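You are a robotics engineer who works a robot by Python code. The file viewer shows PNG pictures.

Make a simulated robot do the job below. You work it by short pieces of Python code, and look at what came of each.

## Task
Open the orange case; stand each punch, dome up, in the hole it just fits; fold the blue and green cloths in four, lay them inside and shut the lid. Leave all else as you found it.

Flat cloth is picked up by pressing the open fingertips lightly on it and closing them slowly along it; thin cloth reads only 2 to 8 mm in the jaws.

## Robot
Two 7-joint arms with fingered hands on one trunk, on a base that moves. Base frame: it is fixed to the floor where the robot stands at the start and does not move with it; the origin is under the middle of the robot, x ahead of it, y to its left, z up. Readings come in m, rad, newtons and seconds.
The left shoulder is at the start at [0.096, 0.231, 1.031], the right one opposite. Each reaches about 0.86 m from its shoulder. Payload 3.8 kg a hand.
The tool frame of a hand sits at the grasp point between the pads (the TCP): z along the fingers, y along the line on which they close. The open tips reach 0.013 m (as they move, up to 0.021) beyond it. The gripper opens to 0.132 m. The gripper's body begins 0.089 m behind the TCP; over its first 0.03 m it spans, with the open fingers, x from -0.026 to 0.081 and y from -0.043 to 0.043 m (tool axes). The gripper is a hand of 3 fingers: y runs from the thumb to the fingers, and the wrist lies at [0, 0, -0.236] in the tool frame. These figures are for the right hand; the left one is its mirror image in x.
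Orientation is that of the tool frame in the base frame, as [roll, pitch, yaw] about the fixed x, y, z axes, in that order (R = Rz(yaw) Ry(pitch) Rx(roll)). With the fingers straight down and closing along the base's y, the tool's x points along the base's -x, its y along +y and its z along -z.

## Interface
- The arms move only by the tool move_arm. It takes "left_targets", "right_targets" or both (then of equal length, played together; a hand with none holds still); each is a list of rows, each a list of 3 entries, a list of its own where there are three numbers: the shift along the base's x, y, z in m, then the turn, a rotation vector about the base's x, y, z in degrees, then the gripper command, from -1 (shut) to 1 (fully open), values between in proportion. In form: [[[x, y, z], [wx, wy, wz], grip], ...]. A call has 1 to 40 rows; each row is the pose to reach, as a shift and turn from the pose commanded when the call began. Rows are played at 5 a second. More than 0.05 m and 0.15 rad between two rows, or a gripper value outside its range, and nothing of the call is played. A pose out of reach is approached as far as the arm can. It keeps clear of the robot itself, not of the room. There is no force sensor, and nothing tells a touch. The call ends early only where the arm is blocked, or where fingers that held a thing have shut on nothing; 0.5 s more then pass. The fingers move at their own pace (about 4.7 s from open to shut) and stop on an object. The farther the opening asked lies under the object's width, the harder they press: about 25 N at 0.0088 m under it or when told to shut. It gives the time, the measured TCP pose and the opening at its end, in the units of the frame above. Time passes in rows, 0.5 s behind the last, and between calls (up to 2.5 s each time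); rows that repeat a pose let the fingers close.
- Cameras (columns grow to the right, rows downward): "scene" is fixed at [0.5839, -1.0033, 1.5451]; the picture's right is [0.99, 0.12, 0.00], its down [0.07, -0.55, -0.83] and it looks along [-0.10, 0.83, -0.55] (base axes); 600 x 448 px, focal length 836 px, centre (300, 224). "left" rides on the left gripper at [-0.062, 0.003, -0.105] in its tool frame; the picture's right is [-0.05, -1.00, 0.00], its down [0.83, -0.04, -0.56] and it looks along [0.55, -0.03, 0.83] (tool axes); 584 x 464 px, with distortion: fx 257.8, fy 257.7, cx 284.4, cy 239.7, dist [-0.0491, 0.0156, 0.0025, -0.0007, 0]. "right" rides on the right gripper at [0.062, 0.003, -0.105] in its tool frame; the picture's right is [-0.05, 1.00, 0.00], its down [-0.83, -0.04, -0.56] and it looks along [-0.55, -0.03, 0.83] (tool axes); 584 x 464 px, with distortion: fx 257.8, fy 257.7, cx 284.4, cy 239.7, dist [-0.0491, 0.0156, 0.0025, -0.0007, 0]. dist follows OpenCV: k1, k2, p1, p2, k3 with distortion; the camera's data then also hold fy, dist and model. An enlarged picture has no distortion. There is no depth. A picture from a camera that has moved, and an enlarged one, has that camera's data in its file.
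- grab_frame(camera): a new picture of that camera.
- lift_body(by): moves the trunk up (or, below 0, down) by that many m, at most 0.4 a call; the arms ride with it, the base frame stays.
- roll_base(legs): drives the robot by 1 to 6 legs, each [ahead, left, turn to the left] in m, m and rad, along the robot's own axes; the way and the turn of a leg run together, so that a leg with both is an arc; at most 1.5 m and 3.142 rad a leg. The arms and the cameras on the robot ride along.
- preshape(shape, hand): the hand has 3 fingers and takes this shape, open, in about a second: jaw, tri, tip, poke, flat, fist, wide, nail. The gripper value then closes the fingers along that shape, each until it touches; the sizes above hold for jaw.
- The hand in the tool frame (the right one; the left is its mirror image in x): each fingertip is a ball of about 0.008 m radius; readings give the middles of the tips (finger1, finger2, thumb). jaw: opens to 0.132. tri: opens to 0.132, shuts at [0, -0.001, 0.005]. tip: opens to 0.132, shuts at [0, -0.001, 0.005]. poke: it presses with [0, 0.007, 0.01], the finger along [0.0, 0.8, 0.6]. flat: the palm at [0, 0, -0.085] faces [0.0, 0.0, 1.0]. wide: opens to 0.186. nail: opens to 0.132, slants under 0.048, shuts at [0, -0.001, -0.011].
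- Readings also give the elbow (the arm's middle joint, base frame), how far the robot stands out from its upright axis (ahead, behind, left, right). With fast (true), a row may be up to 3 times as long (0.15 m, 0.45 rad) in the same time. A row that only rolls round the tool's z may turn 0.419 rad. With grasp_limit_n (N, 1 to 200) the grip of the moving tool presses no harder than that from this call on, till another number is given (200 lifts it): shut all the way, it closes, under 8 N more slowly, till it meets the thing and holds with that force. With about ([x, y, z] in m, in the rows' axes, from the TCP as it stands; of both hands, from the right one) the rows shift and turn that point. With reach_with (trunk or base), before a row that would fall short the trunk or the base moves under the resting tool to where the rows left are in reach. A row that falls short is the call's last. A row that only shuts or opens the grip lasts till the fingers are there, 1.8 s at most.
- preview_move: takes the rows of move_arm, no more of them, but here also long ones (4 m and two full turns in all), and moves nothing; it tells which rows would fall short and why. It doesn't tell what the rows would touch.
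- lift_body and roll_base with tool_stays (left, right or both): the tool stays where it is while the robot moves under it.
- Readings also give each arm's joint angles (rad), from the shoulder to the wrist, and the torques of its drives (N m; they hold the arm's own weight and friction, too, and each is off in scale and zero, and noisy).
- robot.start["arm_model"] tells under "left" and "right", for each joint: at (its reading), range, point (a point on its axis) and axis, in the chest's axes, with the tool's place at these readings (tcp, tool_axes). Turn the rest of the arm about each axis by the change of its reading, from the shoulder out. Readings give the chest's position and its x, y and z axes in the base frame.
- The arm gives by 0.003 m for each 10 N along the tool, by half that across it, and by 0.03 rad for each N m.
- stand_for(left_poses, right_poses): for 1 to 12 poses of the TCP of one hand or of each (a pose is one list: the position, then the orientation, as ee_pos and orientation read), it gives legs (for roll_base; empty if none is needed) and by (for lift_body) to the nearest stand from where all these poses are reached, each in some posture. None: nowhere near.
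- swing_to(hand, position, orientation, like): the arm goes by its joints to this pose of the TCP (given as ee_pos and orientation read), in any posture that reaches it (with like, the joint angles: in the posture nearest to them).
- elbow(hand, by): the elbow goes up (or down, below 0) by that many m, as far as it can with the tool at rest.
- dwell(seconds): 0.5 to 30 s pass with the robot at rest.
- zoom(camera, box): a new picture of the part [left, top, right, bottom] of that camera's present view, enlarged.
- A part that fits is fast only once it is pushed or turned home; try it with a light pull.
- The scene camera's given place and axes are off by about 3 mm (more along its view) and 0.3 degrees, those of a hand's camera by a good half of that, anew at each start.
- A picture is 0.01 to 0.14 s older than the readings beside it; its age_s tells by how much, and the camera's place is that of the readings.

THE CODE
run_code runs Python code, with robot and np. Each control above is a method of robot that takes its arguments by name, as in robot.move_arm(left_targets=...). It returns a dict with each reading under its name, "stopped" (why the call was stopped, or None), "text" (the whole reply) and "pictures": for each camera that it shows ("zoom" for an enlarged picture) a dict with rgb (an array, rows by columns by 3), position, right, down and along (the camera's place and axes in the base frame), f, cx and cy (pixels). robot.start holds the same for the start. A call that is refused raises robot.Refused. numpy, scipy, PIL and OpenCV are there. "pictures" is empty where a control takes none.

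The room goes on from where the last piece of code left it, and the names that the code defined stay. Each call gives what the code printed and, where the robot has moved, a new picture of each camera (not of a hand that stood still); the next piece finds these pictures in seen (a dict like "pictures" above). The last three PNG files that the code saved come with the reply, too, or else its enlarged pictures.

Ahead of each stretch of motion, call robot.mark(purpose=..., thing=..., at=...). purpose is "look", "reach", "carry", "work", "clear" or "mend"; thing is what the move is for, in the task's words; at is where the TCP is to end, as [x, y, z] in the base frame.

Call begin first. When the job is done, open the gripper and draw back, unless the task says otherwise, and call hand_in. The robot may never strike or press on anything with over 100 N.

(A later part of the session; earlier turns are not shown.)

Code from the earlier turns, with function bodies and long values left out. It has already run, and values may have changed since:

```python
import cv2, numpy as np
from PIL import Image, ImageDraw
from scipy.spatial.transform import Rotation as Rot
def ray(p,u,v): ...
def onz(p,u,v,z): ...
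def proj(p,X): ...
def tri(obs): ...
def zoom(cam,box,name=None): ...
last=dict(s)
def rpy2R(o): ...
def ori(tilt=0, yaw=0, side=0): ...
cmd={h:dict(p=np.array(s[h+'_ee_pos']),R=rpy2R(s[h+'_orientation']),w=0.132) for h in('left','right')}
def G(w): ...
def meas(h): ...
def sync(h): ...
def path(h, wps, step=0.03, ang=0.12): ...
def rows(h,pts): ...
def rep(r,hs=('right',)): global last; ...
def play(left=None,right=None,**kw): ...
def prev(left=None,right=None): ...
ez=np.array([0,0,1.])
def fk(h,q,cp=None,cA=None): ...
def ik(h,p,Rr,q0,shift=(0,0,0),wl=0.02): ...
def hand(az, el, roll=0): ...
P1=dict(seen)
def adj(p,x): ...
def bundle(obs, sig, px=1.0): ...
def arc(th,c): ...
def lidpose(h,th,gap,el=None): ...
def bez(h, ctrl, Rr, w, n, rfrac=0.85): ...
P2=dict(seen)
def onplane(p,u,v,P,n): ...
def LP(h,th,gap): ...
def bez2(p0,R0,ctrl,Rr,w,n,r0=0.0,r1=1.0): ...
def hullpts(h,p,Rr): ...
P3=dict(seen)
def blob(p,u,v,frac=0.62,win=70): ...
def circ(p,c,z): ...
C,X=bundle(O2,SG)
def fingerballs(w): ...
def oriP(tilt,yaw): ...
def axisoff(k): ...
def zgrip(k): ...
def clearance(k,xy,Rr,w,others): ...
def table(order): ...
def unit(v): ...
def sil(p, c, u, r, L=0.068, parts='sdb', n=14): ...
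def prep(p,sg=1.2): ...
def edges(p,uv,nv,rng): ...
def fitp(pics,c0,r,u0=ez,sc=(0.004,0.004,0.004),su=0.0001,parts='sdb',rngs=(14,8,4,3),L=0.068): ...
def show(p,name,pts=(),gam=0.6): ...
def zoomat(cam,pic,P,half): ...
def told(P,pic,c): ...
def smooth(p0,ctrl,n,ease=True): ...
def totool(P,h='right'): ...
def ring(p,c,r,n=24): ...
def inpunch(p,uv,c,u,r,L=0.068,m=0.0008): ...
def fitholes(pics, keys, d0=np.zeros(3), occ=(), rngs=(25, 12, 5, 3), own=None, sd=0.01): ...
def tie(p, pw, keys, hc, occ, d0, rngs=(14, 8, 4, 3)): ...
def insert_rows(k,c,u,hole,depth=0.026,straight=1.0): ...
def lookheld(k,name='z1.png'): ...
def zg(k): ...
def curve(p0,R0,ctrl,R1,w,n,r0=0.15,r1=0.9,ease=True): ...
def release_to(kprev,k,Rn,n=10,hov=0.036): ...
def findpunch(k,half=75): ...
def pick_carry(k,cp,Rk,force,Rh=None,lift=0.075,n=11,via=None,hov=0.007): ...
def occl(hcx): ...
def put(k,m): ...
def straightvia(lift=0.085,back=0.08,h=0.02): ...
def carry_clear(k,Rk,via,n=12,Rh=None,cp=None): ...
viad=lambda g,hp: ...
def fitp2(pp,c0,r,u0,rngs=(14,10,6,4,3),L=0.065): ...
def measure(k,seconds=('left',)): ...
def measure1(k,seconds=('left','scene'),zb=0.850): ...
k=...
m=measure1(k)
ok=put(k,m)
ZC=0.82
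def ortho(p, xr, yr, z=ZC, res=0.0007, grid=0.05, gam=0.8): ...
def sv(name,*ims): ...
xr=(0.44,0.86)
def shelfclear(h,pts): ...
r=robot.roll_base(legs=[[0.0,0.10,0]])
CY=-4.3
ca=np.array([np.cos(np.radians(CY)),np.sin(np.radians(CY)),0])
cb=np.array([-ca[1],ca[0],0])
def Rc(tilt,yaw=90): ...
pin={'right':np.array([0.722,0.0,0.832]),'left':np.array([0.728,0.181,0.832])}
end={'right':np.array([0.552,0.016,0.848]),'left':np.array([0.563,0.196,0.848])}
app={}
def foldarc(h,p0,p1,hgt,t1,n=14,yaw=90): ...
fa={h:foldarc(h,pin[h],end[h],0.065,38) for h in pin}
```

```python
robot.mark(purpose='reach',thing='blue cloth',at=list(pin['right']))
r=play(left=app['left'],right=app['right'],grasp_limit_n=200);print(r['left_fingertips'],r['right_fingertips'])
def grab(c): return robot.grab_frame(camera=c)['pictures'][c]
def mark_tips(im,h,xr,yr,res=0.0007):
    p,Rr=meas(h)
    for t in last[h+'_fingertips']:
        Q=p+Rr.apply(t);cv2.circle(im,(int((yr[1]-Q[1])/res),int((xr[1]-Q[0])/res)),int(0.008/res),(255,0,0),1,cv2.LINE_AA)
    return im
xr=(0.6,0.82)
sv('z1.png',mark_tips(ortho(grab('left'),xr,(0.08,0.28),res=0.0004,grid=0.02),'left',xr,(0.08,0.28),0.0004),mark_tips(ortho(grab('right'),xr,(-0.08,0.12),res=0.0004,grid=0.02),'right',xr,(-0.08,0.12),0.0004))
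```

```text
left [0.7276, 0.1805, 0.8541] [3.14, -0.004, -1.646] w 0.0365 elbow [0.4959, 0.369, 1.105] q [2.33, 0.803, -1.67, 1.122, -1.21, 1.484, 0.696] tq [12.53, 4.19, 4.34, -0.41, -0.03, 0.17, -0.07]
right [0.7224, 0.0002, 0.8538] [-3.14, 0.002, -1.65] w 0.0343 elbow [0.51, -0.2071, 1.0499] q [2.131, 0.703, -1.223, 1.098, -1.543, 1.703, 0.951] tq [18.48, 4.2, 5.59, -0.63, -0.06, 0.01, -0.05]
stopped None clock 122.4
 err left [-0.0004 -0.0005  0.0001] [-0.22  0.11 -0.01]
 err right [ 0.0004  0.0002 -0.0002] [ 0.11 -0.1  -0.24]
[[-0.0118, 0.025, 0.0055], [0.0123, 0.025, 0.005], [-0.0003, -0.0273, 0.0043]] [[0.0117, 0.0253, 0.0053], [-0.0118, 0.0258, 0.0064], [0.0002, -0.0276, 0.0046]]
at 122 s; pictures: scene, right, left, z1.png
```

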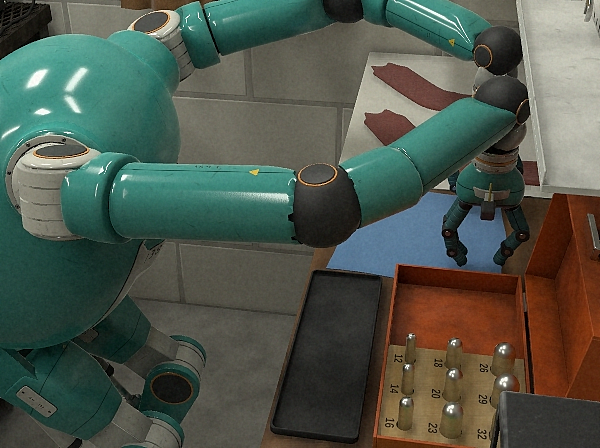

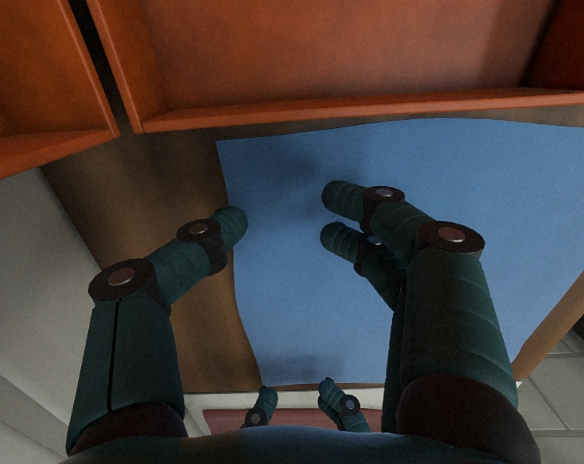

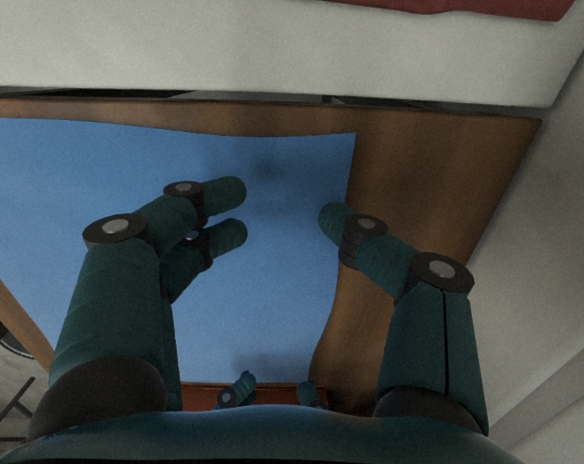

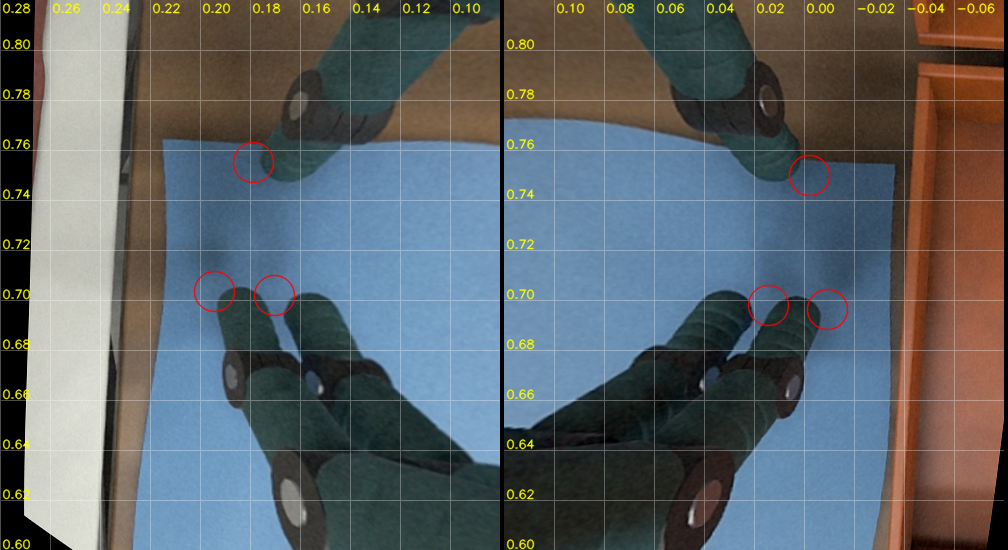

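```python
pin={'right':np.array([0.720,0.002,0.831]),'left':np.array([0.727,0.181,0.831])}
dn={h:[(pin[h]+[0,0,dz],Rc(0),0.036) for dz in(0.012,0.005,0.002,0)] for h in pin}
r=play(**dn);print(r['left_fingertips'],r['right_fingertips'])
```

```text
left [0.7263, 0.1807, 0.8351] [-3.14, -0.005, -1.646] w 0.0365 elbow [0.4973, 0.3701, 1.1] q [2.32, 0.803, -1.709, 1.145, -1.201, 1.433, 0.703] tq [9.83, 3.05, 3.35, 0.19, 0.13, 0.16, -0.08]
right [0.72, 0.002, 0.8366] [-3.136, 0.003, -1.65] w 0.0362 elbow [0.5099, -0.2101, 1.04] q [2.103, 0.705, -1.23, 1.126, -1.557, 1.674, 0.967] tq [13.13, 2.8, 3.14, 0.14, 0.22, -0.18, 0.0]
stopped None clock 123.6
 err left [-0.0007 -0.0003  0.0041] [-0.29 -0.07 -0.01]
 err right [0.     0.     0.0056] [ 0.15 -0.33 -0.24]
[[-0.0118, 0.025, 0.0055], [0.0123, 0.025, 0.005], [-0.0003, -0.0273, 0.0043]] [[0.0117, 0.0253, 0.0053], [-0.012, 0.0254, 0.0055], [0.0002, -0.0276, 0.0046]]
at 124 s; pictures: scene, right, left
```

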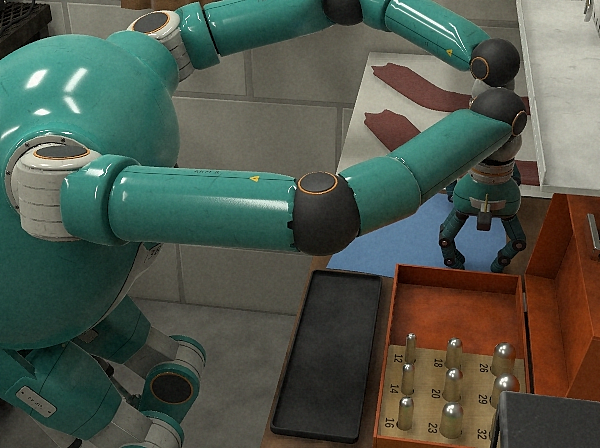

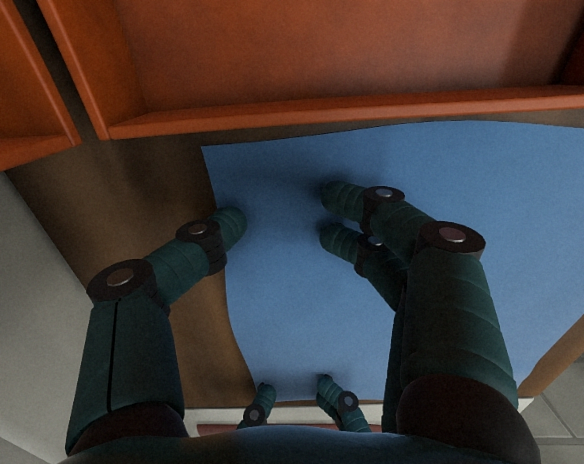

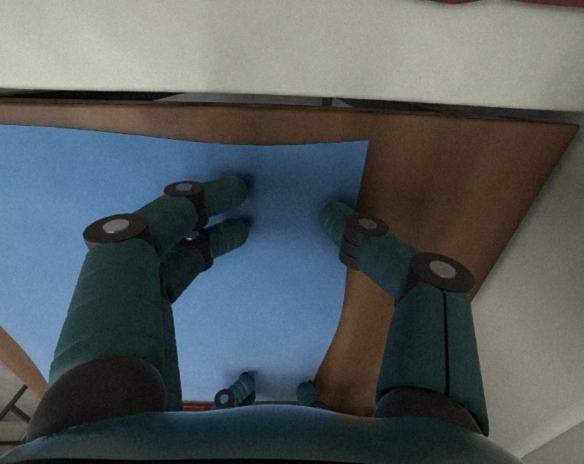

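```python
pin['right'][2]=0.8345;pin['left'][2]=0.833
robot.mark(purpose='work',thing='blue cloth',at=list(pin['right']))
cl={h:[(pin[h],Rc(0),w) for w in(0.036,0.031,0.026,0.021,0.016,0.011,0.0,0.0)] for h in pin}
r=play(**cl,grasp_limit_n=15);print(r['left_fingertips'],r['right_fingertips'])
show(zoom('right',[180,120,420,310]),'z1.png',gam=0.7);show(zoom('left',[170,120,410,310]),'z2.png',gam=0.7);show(zoom('scene',[400,180,540,285]),'z3.png',gam=0.7)
```

```text
left [0.7265, 0.1805, 0.835] [-3.141, -0.005, -1.646] w 0.0062 elbow [0.4973, 0.3701, 1.1] q [2.321, 0.803, -1.709, 1.145, -1.201, 1.435, 0.705] tq [11.57, 4.04, 3.84, -0.21, -0.12, 0.14, -0.01]
right [0.7198, 0.0024, 0.8365] [-3.138, 0.002, -1.65] w 0.0 elbow [0.5099, -0.2101, 1.04] q [2.103, 0.705, -1.23, 1.126, -1.555, 1.676, 0.969] tq [16.18, 3.83, 4.78, -0.49, -0.06, 0.16, -0.01]
stopped None clock 127.5
 err left [-0.0005 -0.0005  0.002 ] [-0.29 -0.01 -0.01]
 err right [-0.0002  0.0004  0.002 ] [ 0.1  -0.21 -0.24]
[[-0.0116, 0.0069, 0.0035], [0.0124, 0.0064, 0.0022], [0.0, -0.0046, 0.0008]] [[0.0122, 0.0018, 0.0044], [-0.012, 0.0005, 0.0044], [0.0002, -0.0012, 0.004]]
at 128 s; pictures: scene, right, left, z1.png, z2.png, z3.png
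```

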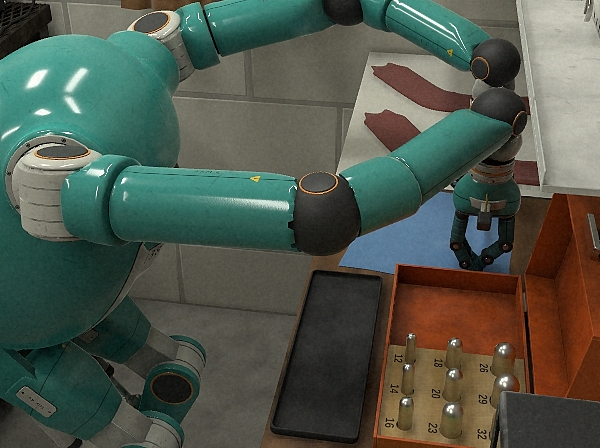

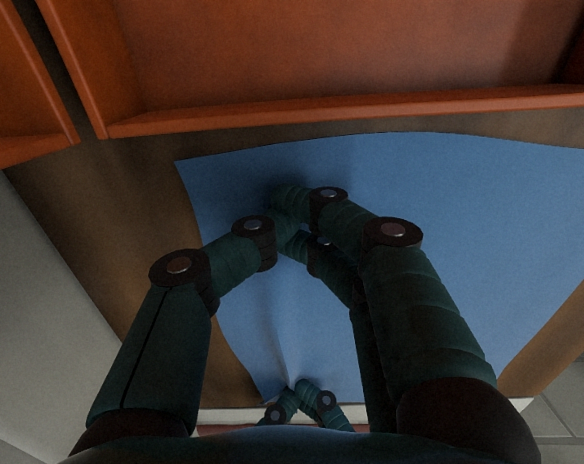

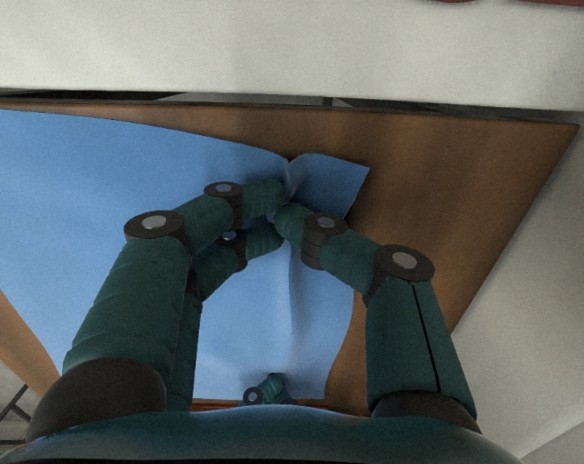

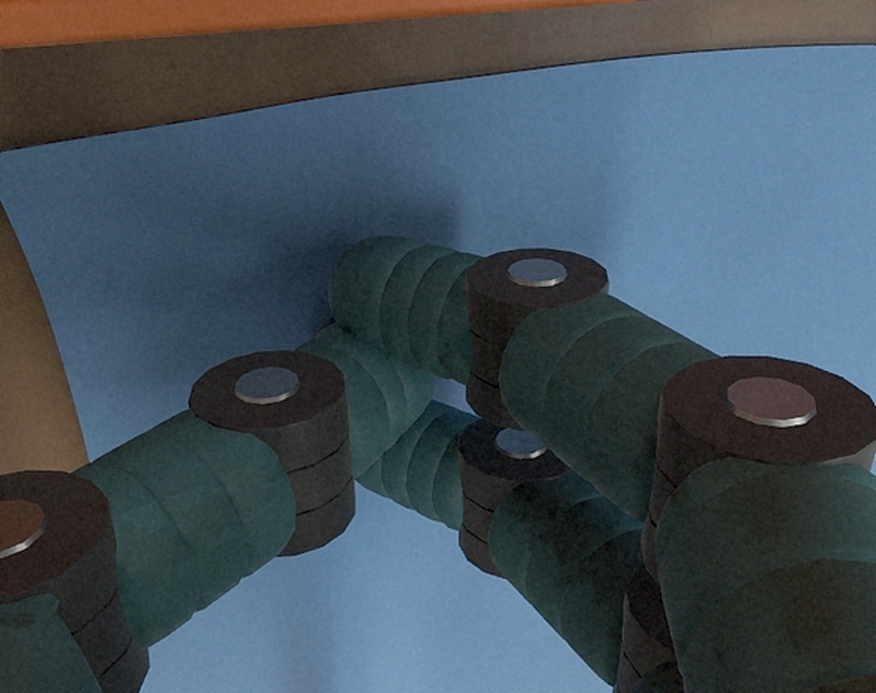

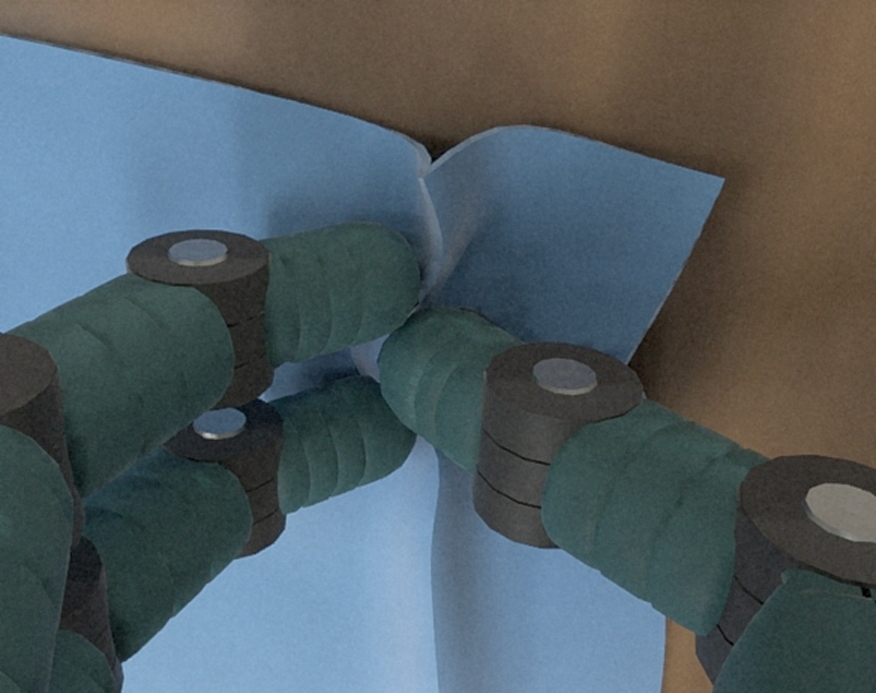

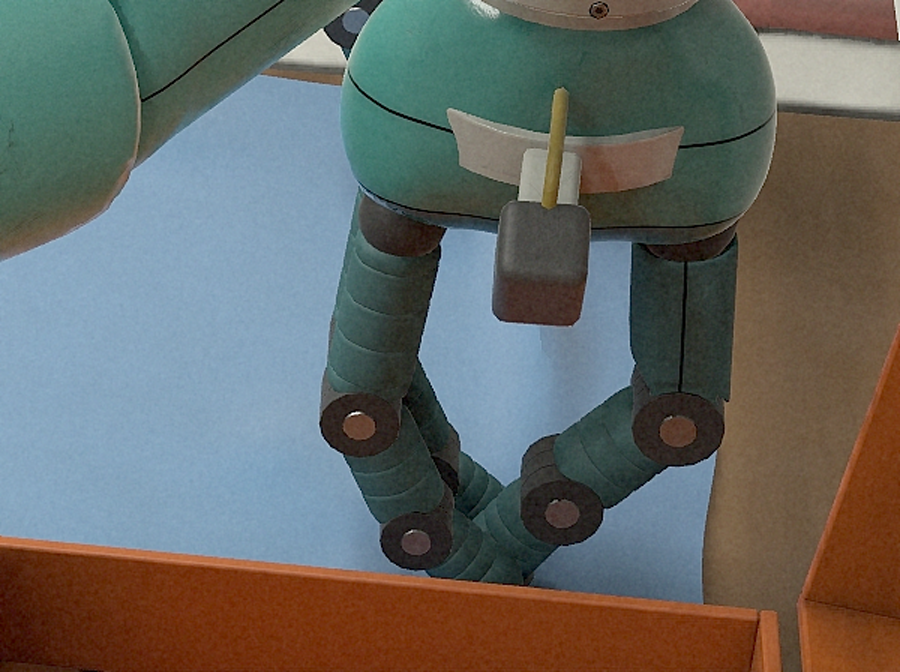

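```python
xr=(0.46,0.82)
sv('z1.png',mark_tips(ortho(grab('left'),xr,(0.0,0.28),z=0.823,res=0.0006,grid=0.02),'left',xr,(0.0,0.28),0.0006),mark_tips(ortho(grab('right'),xr,(-0.08,0.2),z=0.823,res=0.0006,grid=0.02),'right',xr,(-0.08,0.2),0.0006))
sv('z2.png',ortho(adj(grab('scene'),C['s']),xr,(-0.08,0.28),res=0.0006,grid=0.02))
```

```text
at 128 s; pictures: z1.png, z2.png
```

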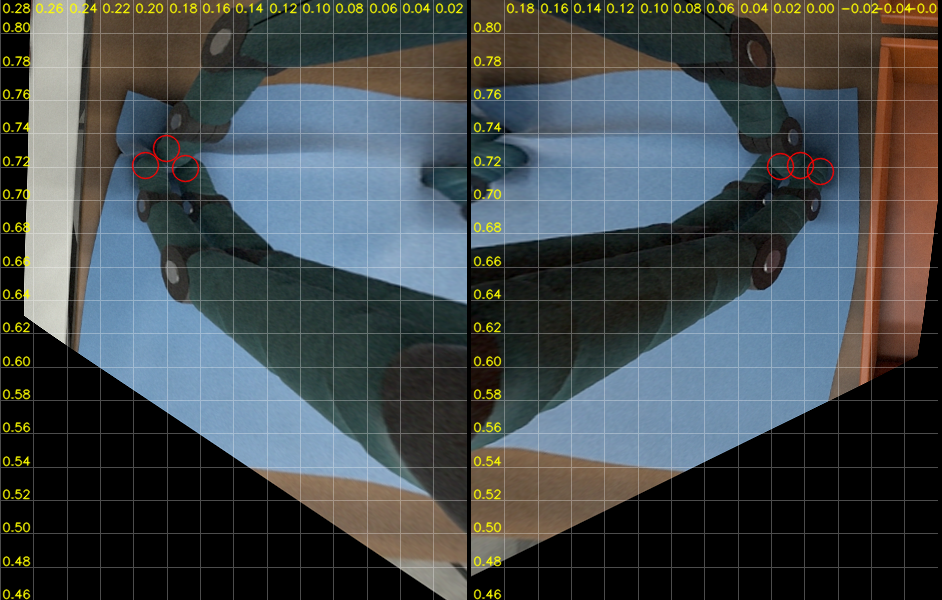

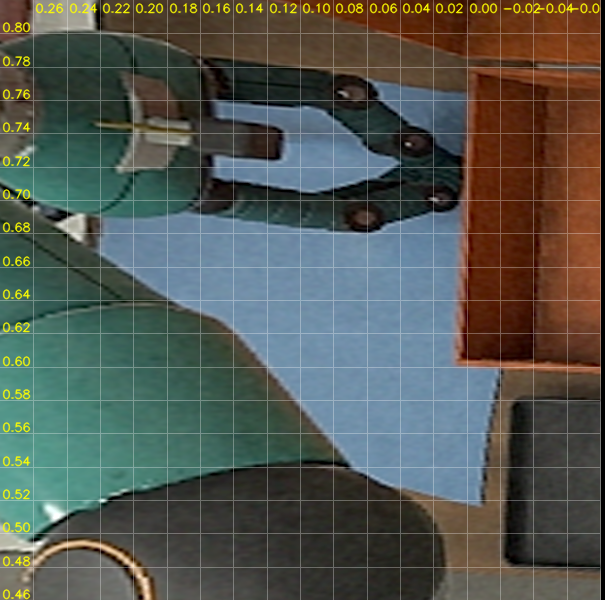

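```python
robot.mark(purpose='mend',thing='blue cloth',at=[0.731,0.003,0.833])
p0=cmd['right']['p'];pin['right']=np.array([0.731,0.003,0.833]);Rp=Rc(-1.8)
pts=[(p0+[0,0,0.008],Rc(0),0.0),(p0+[0.004,0,0.014],Rc(-1),0.038),(pin['right']+[0,0,0.016],Rp,0.038),(pin['right']+[0,0,0.016],Rp,0.038),(pin['right']+[0,0,0.016],Rp,0.038)]
r=play(right=pts)
if r['right_grip_width']<0.033: r=play(right=[(cmd['right']['p'],Rp,0.038)])
r=play(right=[(pin['right']+[0,0,dz],Rp,0.038) for dz in(0.008,0.003,0)]+[(pin['right'],Rp,w) for w in(0.038,0.033,0.028,0.023,0.018,0.012,0.0,0.0)]);print(r['right_fingertips'])
show(zoom('right',[180,120,420,310]),'z1.png',gam=0.7)
```

```text
right [0.7306, 0.0027, 0.8491] [3.11, 0.003, -1.649] w 0.037 elbow [0.512, -0.191, 1.0471] q [2.138, 0.653, -1.227, 0.981, -1.534, 1.716, 0.887] tq [17.98, 5.16, 5.31, -0.13, 0.02, 0.06, -0.01]
stopped None clock 128.9
 err right [-0.0004 -0.0003  0.0001] [ 0.17 -0.   -0.18]
right [0.7306, 0.003, 0.8344] [3.11, 0.003, -1.649] w 0.0105 elbow [0.513, -0.192, 1.0391] q [2.115, 0.651, -1.234, 0.99, -1.543, 1.693, 0.89] tq [16.26, 3.78, 4.39, -0.58, -0.12, -0.03, -0.02]
stopped None clock 131.9
 err right [-0.0004  0.      0.0014] [ 0.17 -0.   -0.18]
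[[0.0124, 0.0096, 0.0031], [-0.0121, 0.008, 0.003], [-0.0001, -0.008, 0.0013]]
at 132 s; pictures: scene, right, z1.png
```

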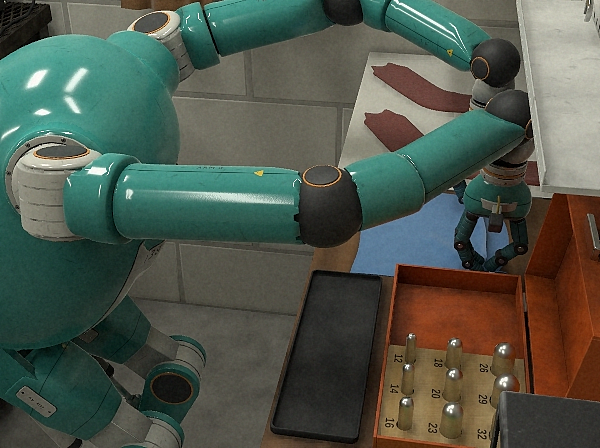

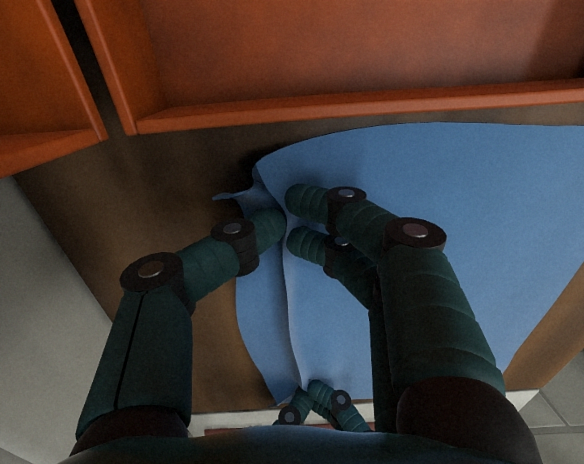

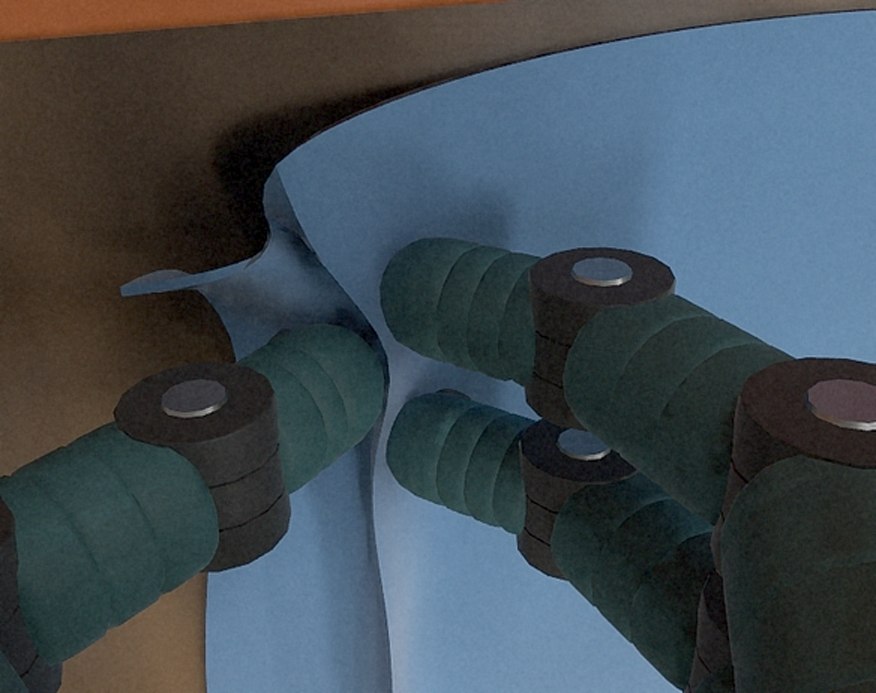

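```python
xr=(0.46,0.82)
sv('z1.png',mark_tips(ortho(grab('left'),xr,(0.0,0.28),z=0.822,res=0.0006,grid=0.02),'left',xr,(0.0,0.28),0.0006),mark_tips(ortho(grab('right'),xr,(-0.08,0.2),z=0.822,res=0.0006,grid=0.02),'right',xr,(-0.08,0.2),0.0006))
sv('z2.png',ortho(adj(zoom('scene',[320,150,540,300]),C['s']),xr,(-0.08,0.28),res=0.0006,grid=0.02))
```

```text
at 132 s; pictures: z1.png, z2.png
```

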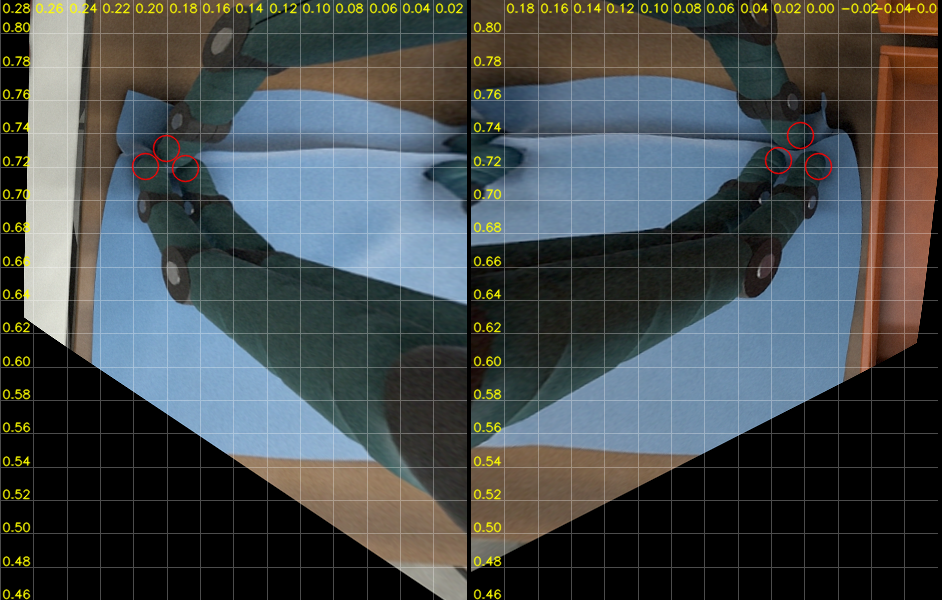

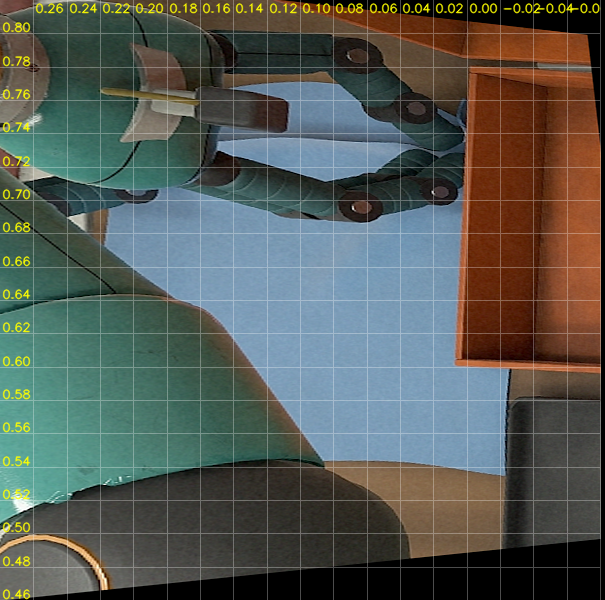

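```python
end={'right':np.array([0.594,0.010,0.850]),'left':np.array([0.606,0.189,0.850])}
fa={h:foldarc(h,pin[h]+[0,0,0.003],end[h],0.045,40,n=12) for h in pin}
print([shelfclear(h,fa[h]) for h in fa])
robot.mark(purpose='work',thing='blue cloth',at=list(end['right']))
r=play(**fa);print(r['left_fingertips'],r['right_fingertips'])
show(zoom('scene',[320,170,500,305]),'z1.png',gam=0.7)
```

```text
[0.033, 0.039]
left [0.6054, 0.1889, 0.8507] [-2.44, -0.002, -1.648] w 0.0057 elbow [0.435, 0.478, 1.1419] q [2.454, 1.196, -1.822, 2.388, -2.162, 1.248, 1.81] tq [8.19, 2.1, 4.1, -0.16, -0.57, 0.53, -0.09]
right [0.5939, 0.0102, 0.8496] [-2.45, 0.002, -1.648] w 0.0019 elbow [0.4931, -0.2732, 1.0549] q [2.11, 0.916, -1.356, 2.283, -2.145, 1.716, 1.894] tq [12.8, 3.54, 5.71, -0.87, -0.53, 0.39, -0.04]
stopped None clock 134.8
 err left [-0.0006 -0.0001  0.0007] [-0.13 -0.19 -0.12]
 err right [-0.0001  0.0002 -0.0004] [ 0.14  0.36 -0.12]
[[-0.0116, 0.0069, 0.0035], [0.0124, 0.0064, 0.0022], [0.0, -0.0046, 0.0008]] [[0.0117, 0.007, 0.0032], [-0.012, 0.0075, 0.0038], [-0.0006, -0.0064, 0.002]]
at 135 s; pictures: scene, right, left, z1.png
```

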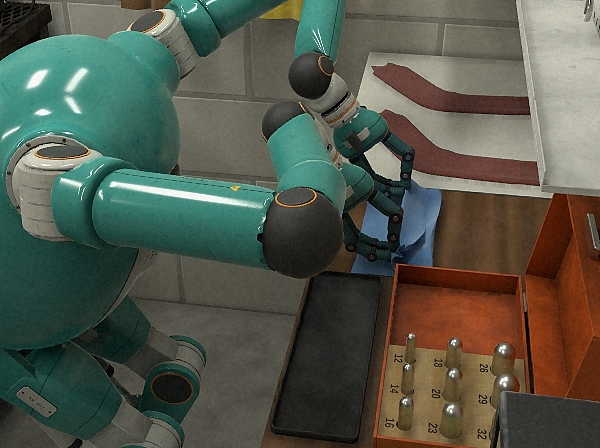

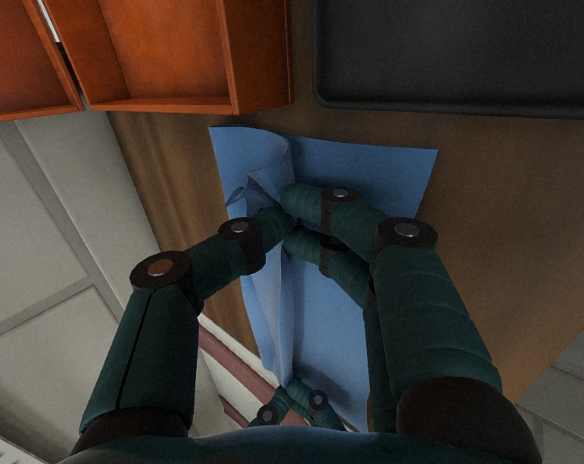

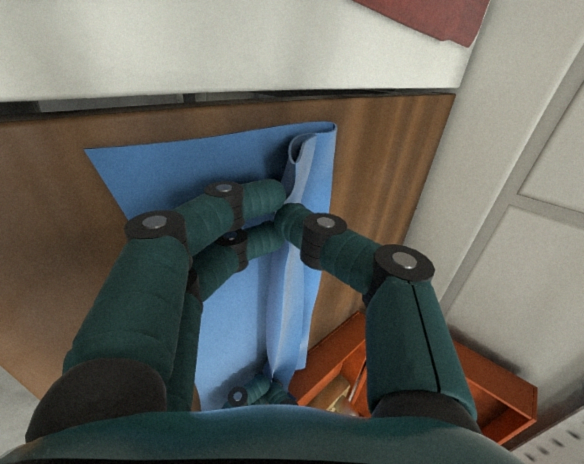

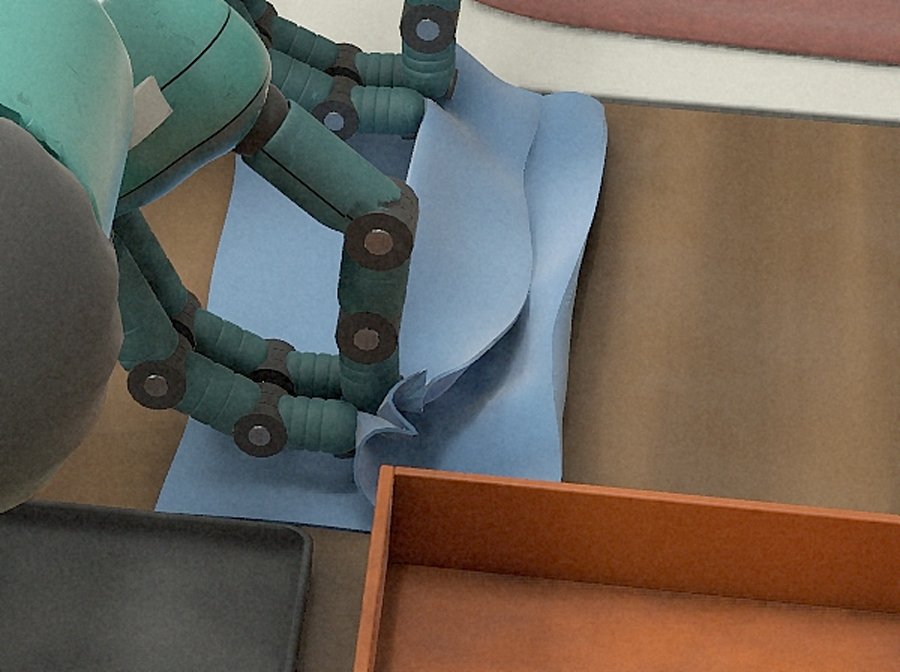

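```python
rel={'right':np.array([0.598,0.010,0.848]),'left':np.array([0.608,0.189,0.847])}
pts={h:[(end[h]+(rel[h]-end[h])*t,Rc(40-45*t),0.0) for t in np.linspace(0,1,7)[1:]]+[(rel[h],Rc(-5),0.036)] for h in rel}
r=play(**pts);print(r['left_fingertips'],r['right_fingertips'])
show(zoom('scene',[320,170,500,305]),'z1.png',gam=0.7)
xr=(0.48,0.72)
sv('z2.png',mark_tips(ortho(grab('left'),xr,(0.0,0.28),z=0.826,res=0.0005,grid=0.02),'left',xr,(0.0,0.28),0.0005),mark_tips(ortho(grab('right'),xr,(-0.08,0.2),z=0.826,res=0.0005,grid=0.02),'right',xr,(-0.08,0.2),0.0005))
```

```text
left [0.608, 0.1889, 0.8469] [3.052, -0.002, -1.648] w 0.0351 elbow [0.465, 0.433, 1.1348] q [2.41, 1.028, -1.737, 1.677, -1.143, 1.407, 0.984] tq [10.92, 2.97, 4.84, 0.03, 0.04, 0.19, 0.05]
right [0.5974, 0.0101, 0.8478] [3.055, 0.005, -1.646] w 0.037 elbow [0.4969, -0.2639, 1.0479] q [2.079, 0.876, -1.204, 1.651, -1.391, 1.696, 1.333] tq [15.71, 4.42, 6.56, -0.67, 0.04, 0.08, -0.02]
stopped None clock 136.9
 err left [ 0.     -0.0001 -0.0001] [-0.1   0.14 -0.12]
 err right [-0.0006  0.0001 -0.0002] [ 0.28 -0.06 -0.01]
[[-0.0119, 0.0259, 0.0052], [0.0112, 0.0257, 0.0057], [0.0, -0.0268, 0.0042]] [[0.0122, 0.0263, 0.0059], [-0.0125, 0.0257, 0.0048], [0.0001, -0.0269, 0.0044]]
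at 137 s; pictures: scene, right, left, z1.png, z2.png
```

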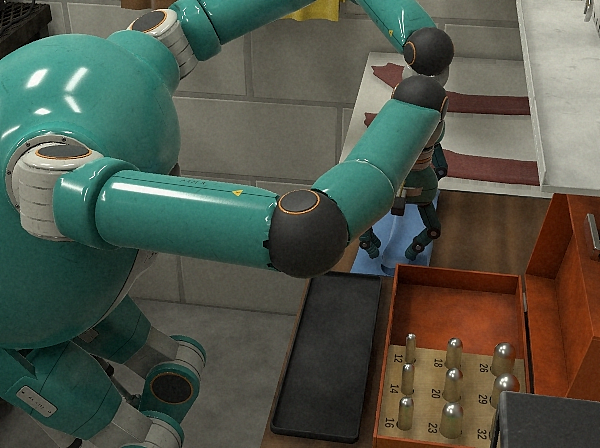

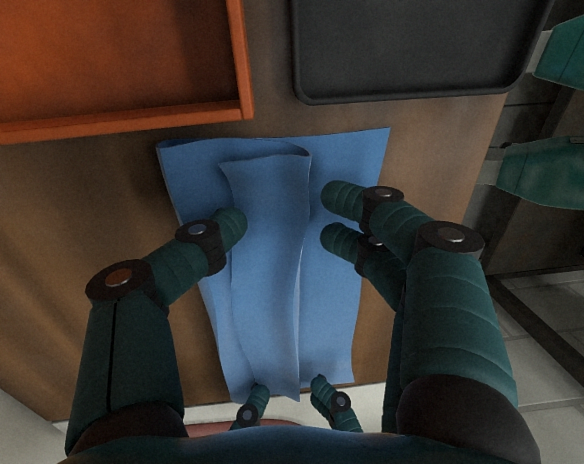

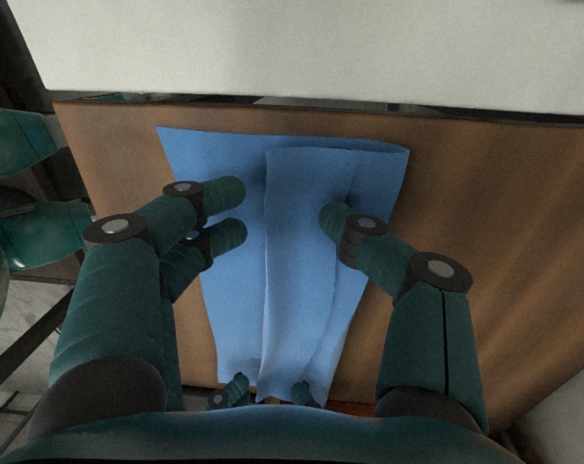

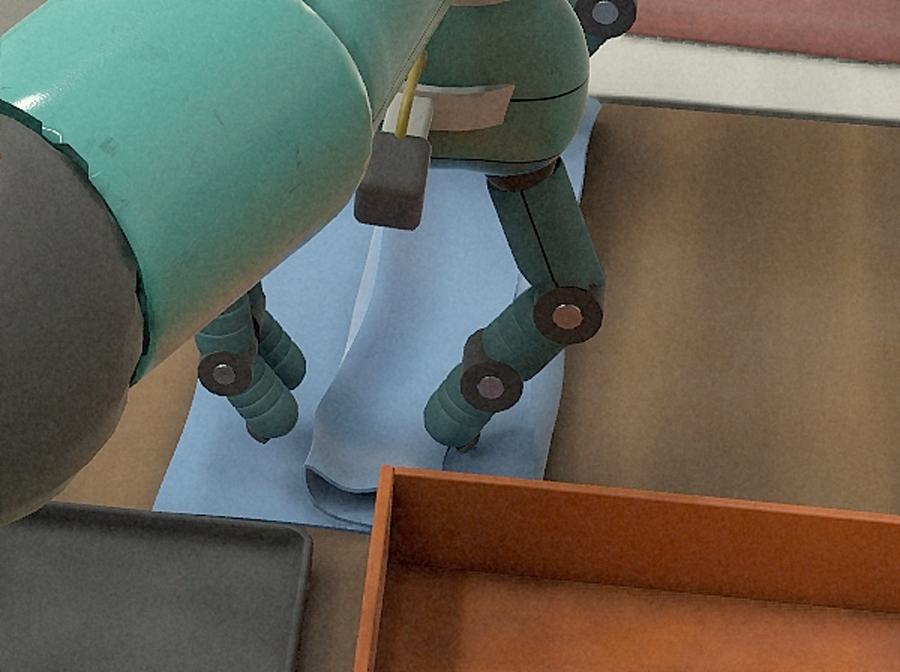

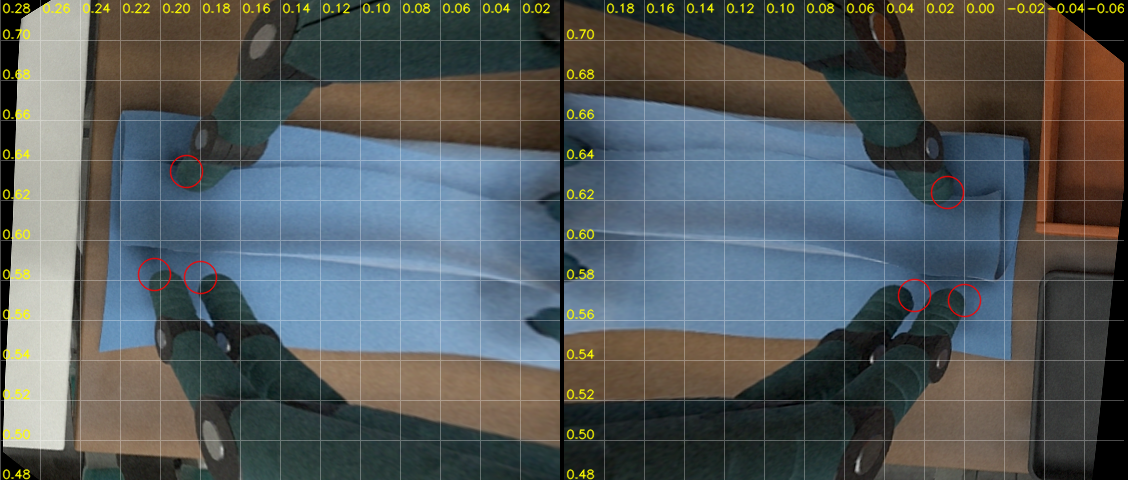

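```python
def thumbpose(P,tilt,w,Rr=None):
    Rr=Rc(tilt) if Rr is None else Rr
    return (np.array(P)-Rr.apply([0,-(w/2+0.009),0.0043]),Rr,w)
th0={'right':np.array([0.624,0.010,0.836]),'left':np.array([0.634,0.187,0.8345])}
seq=[(0.004,0.002,-6,0.036),(0.008,0,-7,0.040),(0.018,0,-8,0.045),(0.03,0,-8,0.05),(0.042,0,-8,0.055),(0.054,0,-8,0.06),(0.066,0.001,-8,0.06),(0.078,0.004,-8,0.06),(0.088,0.016,-6,0.06),(0.092,0.04,-3,0.06)]
pts={h:[thumbpose(th0[h]-ca*d+ez*dz,t,w) for d,dz,t,w in seq] for h in th0}
robot.mark(purpose='work',thing='blue cloth',at=list(pts['right'][-1][0]))
r=play(**pts)
show(zoom('scene',[320,170,500,305]),'z1.png',gam=0.7)
sv('z2.png',mark_tips(ortho(grab('left'),xr,(0.0,0.28),z=0.826,res=0.0005,grid=0.02),'left',xr,(0.0,0.28),0.0005),mark_tips(ortho(grab('right'),xr,(-0.08,0.2),z=0.826,res=0.0005,grid=0.02),'right',xr,(-0.08,0.2),0.0005))
```

```text
left [0.5039, 0.1974, 0.8808] [3.089, -0.002, -1.649] w 0.0594 elbow [0.4218, 0.4761, 1.1702] q [2.569, 1.21, -1.733, 2.115, -1.114, 1.367, 1.25] tq [8.0, 1.38, 4.71, -0.73, 0.21, 0.32, -0.09]
right [0.4935, 0.0197, 0.8821] [3.092, -0.002, -1.646] w 0.0591 elbow [0.4892, -0.276, 1.0721] q [2.14, 0.932, -1.134, 2.039, -1.29, 1.7, 1.696] tq [13.75, 3.08, 5.93, -1.81, 0.13, 0.16, -0.04]
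stopped None clock 139.3
 err left [ 0.0003  0.0006 -0.    ] [-0.11  0.02 -0.18]
 err right [-0.0001 -0.0001 -0.0002] [-0.13 -0.15 -0.01]
at 139 s; pictures: scene, right, left, z1.png, z2.png
```

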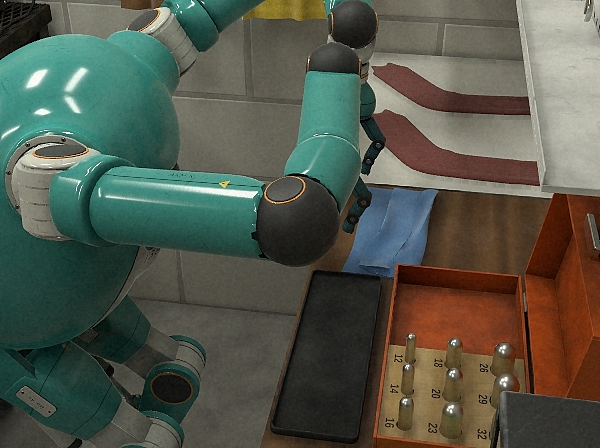

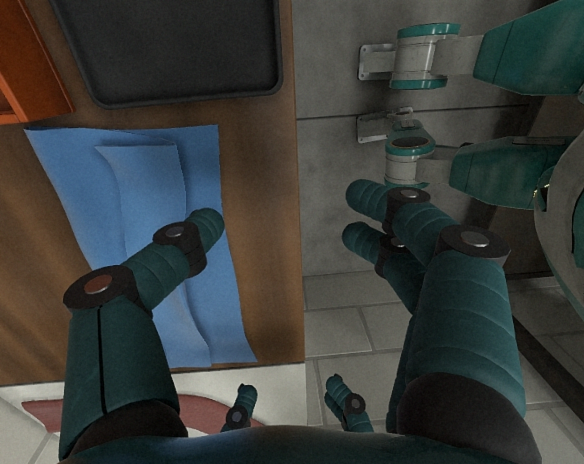

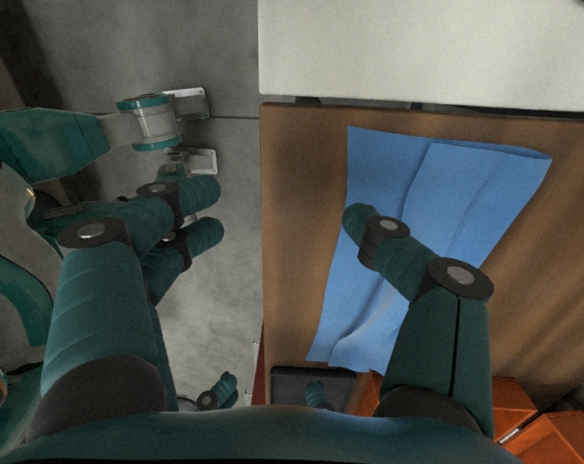

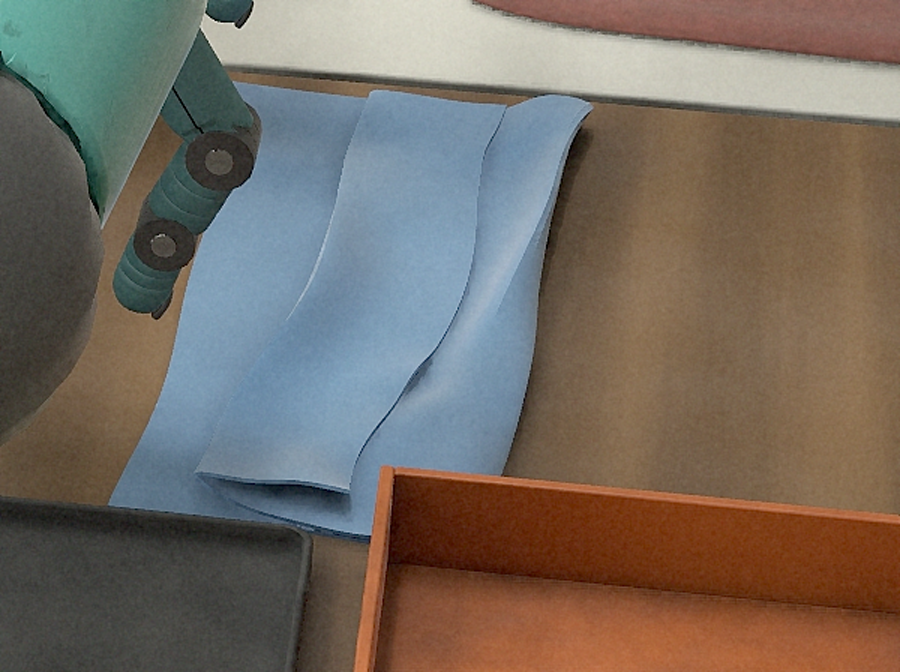

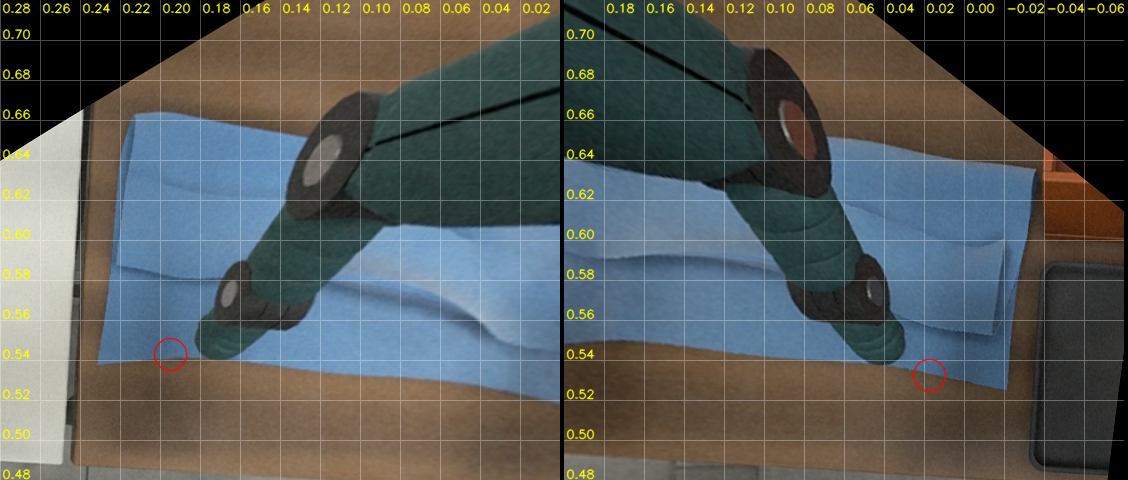

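```python
Q1=zoom('right',[15,95,245,275]);show(Q1,'z1.png',gam=0.8)
Q2=zoom('left',[290,105,570,385]);show(Q2,'z2.png',gam=0.8)
Q3=zoom('scene',[335,215,435,290]);show(Q3,'z3.png',gam=0.8)
```

```text
at 139 s; pictures: z1.png, z2.png, z3.png
```

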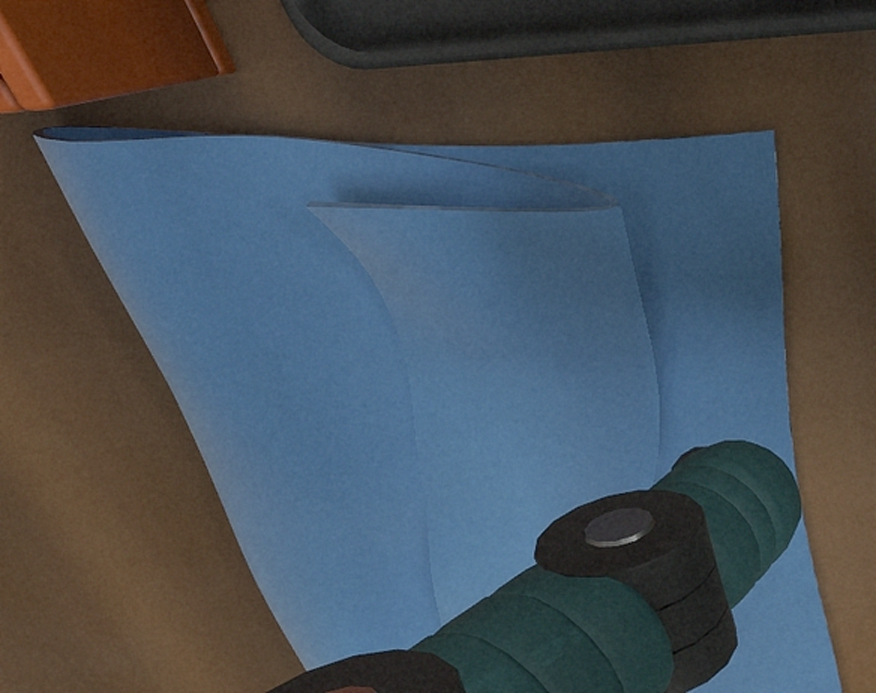

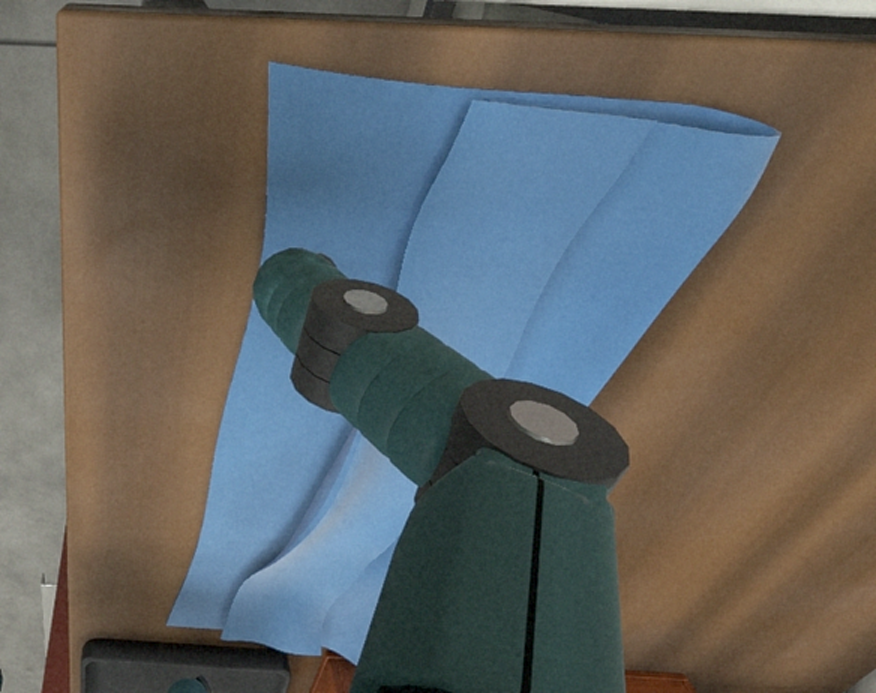

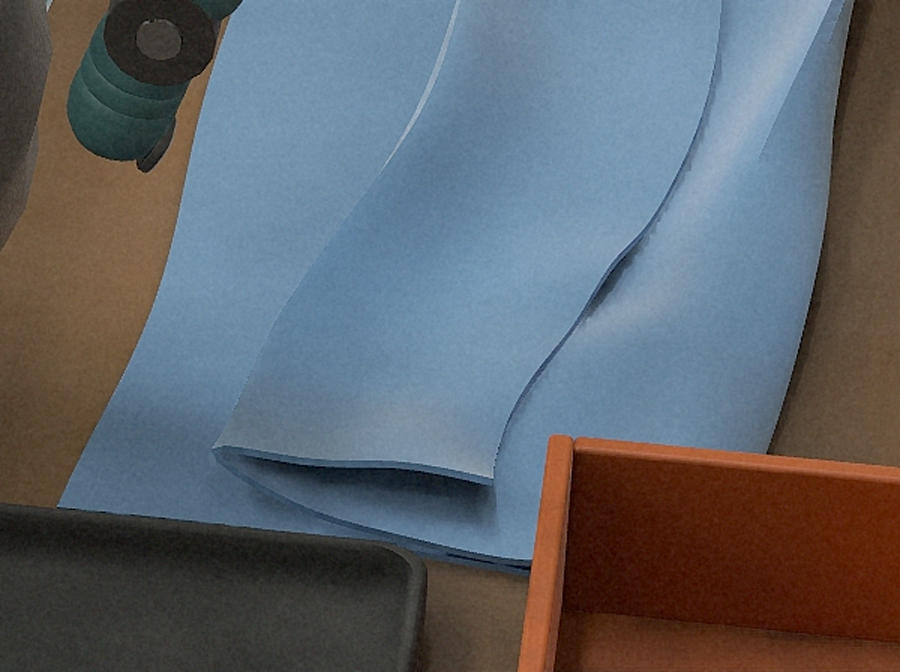

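```python
q3=adj(Q3,C['s']);q3['position']=q3['position']+[0.004,0.002,0.002]
def T2(*a): return tri([(p,u/1.5,v/1.5) for p,u,v in a])
print('near corner',T2((Q1,775,130),(q3,57,507)))
print('crease',T2((Q1,622,207),(q3,214,448)))
print('flap',T2((Q1,307,205),(q3,494,481)))
Q4=zoom('scene',[355,175,455,250]);show(Q4,'z1.png',gam=0.8)
```

```text
near corner (array([ 0.5258, -0.021 ,  0.8226]), [0.0002, 0.0002])
crease (array([ 0.5504, -0.0145,  0.8317]), [0.0003, 0.0003])
flap (array([ 0.5958, -0.0217,  0.8342]), [0.0003, 0.0003])
at 139 s; pictures: z1.png
```

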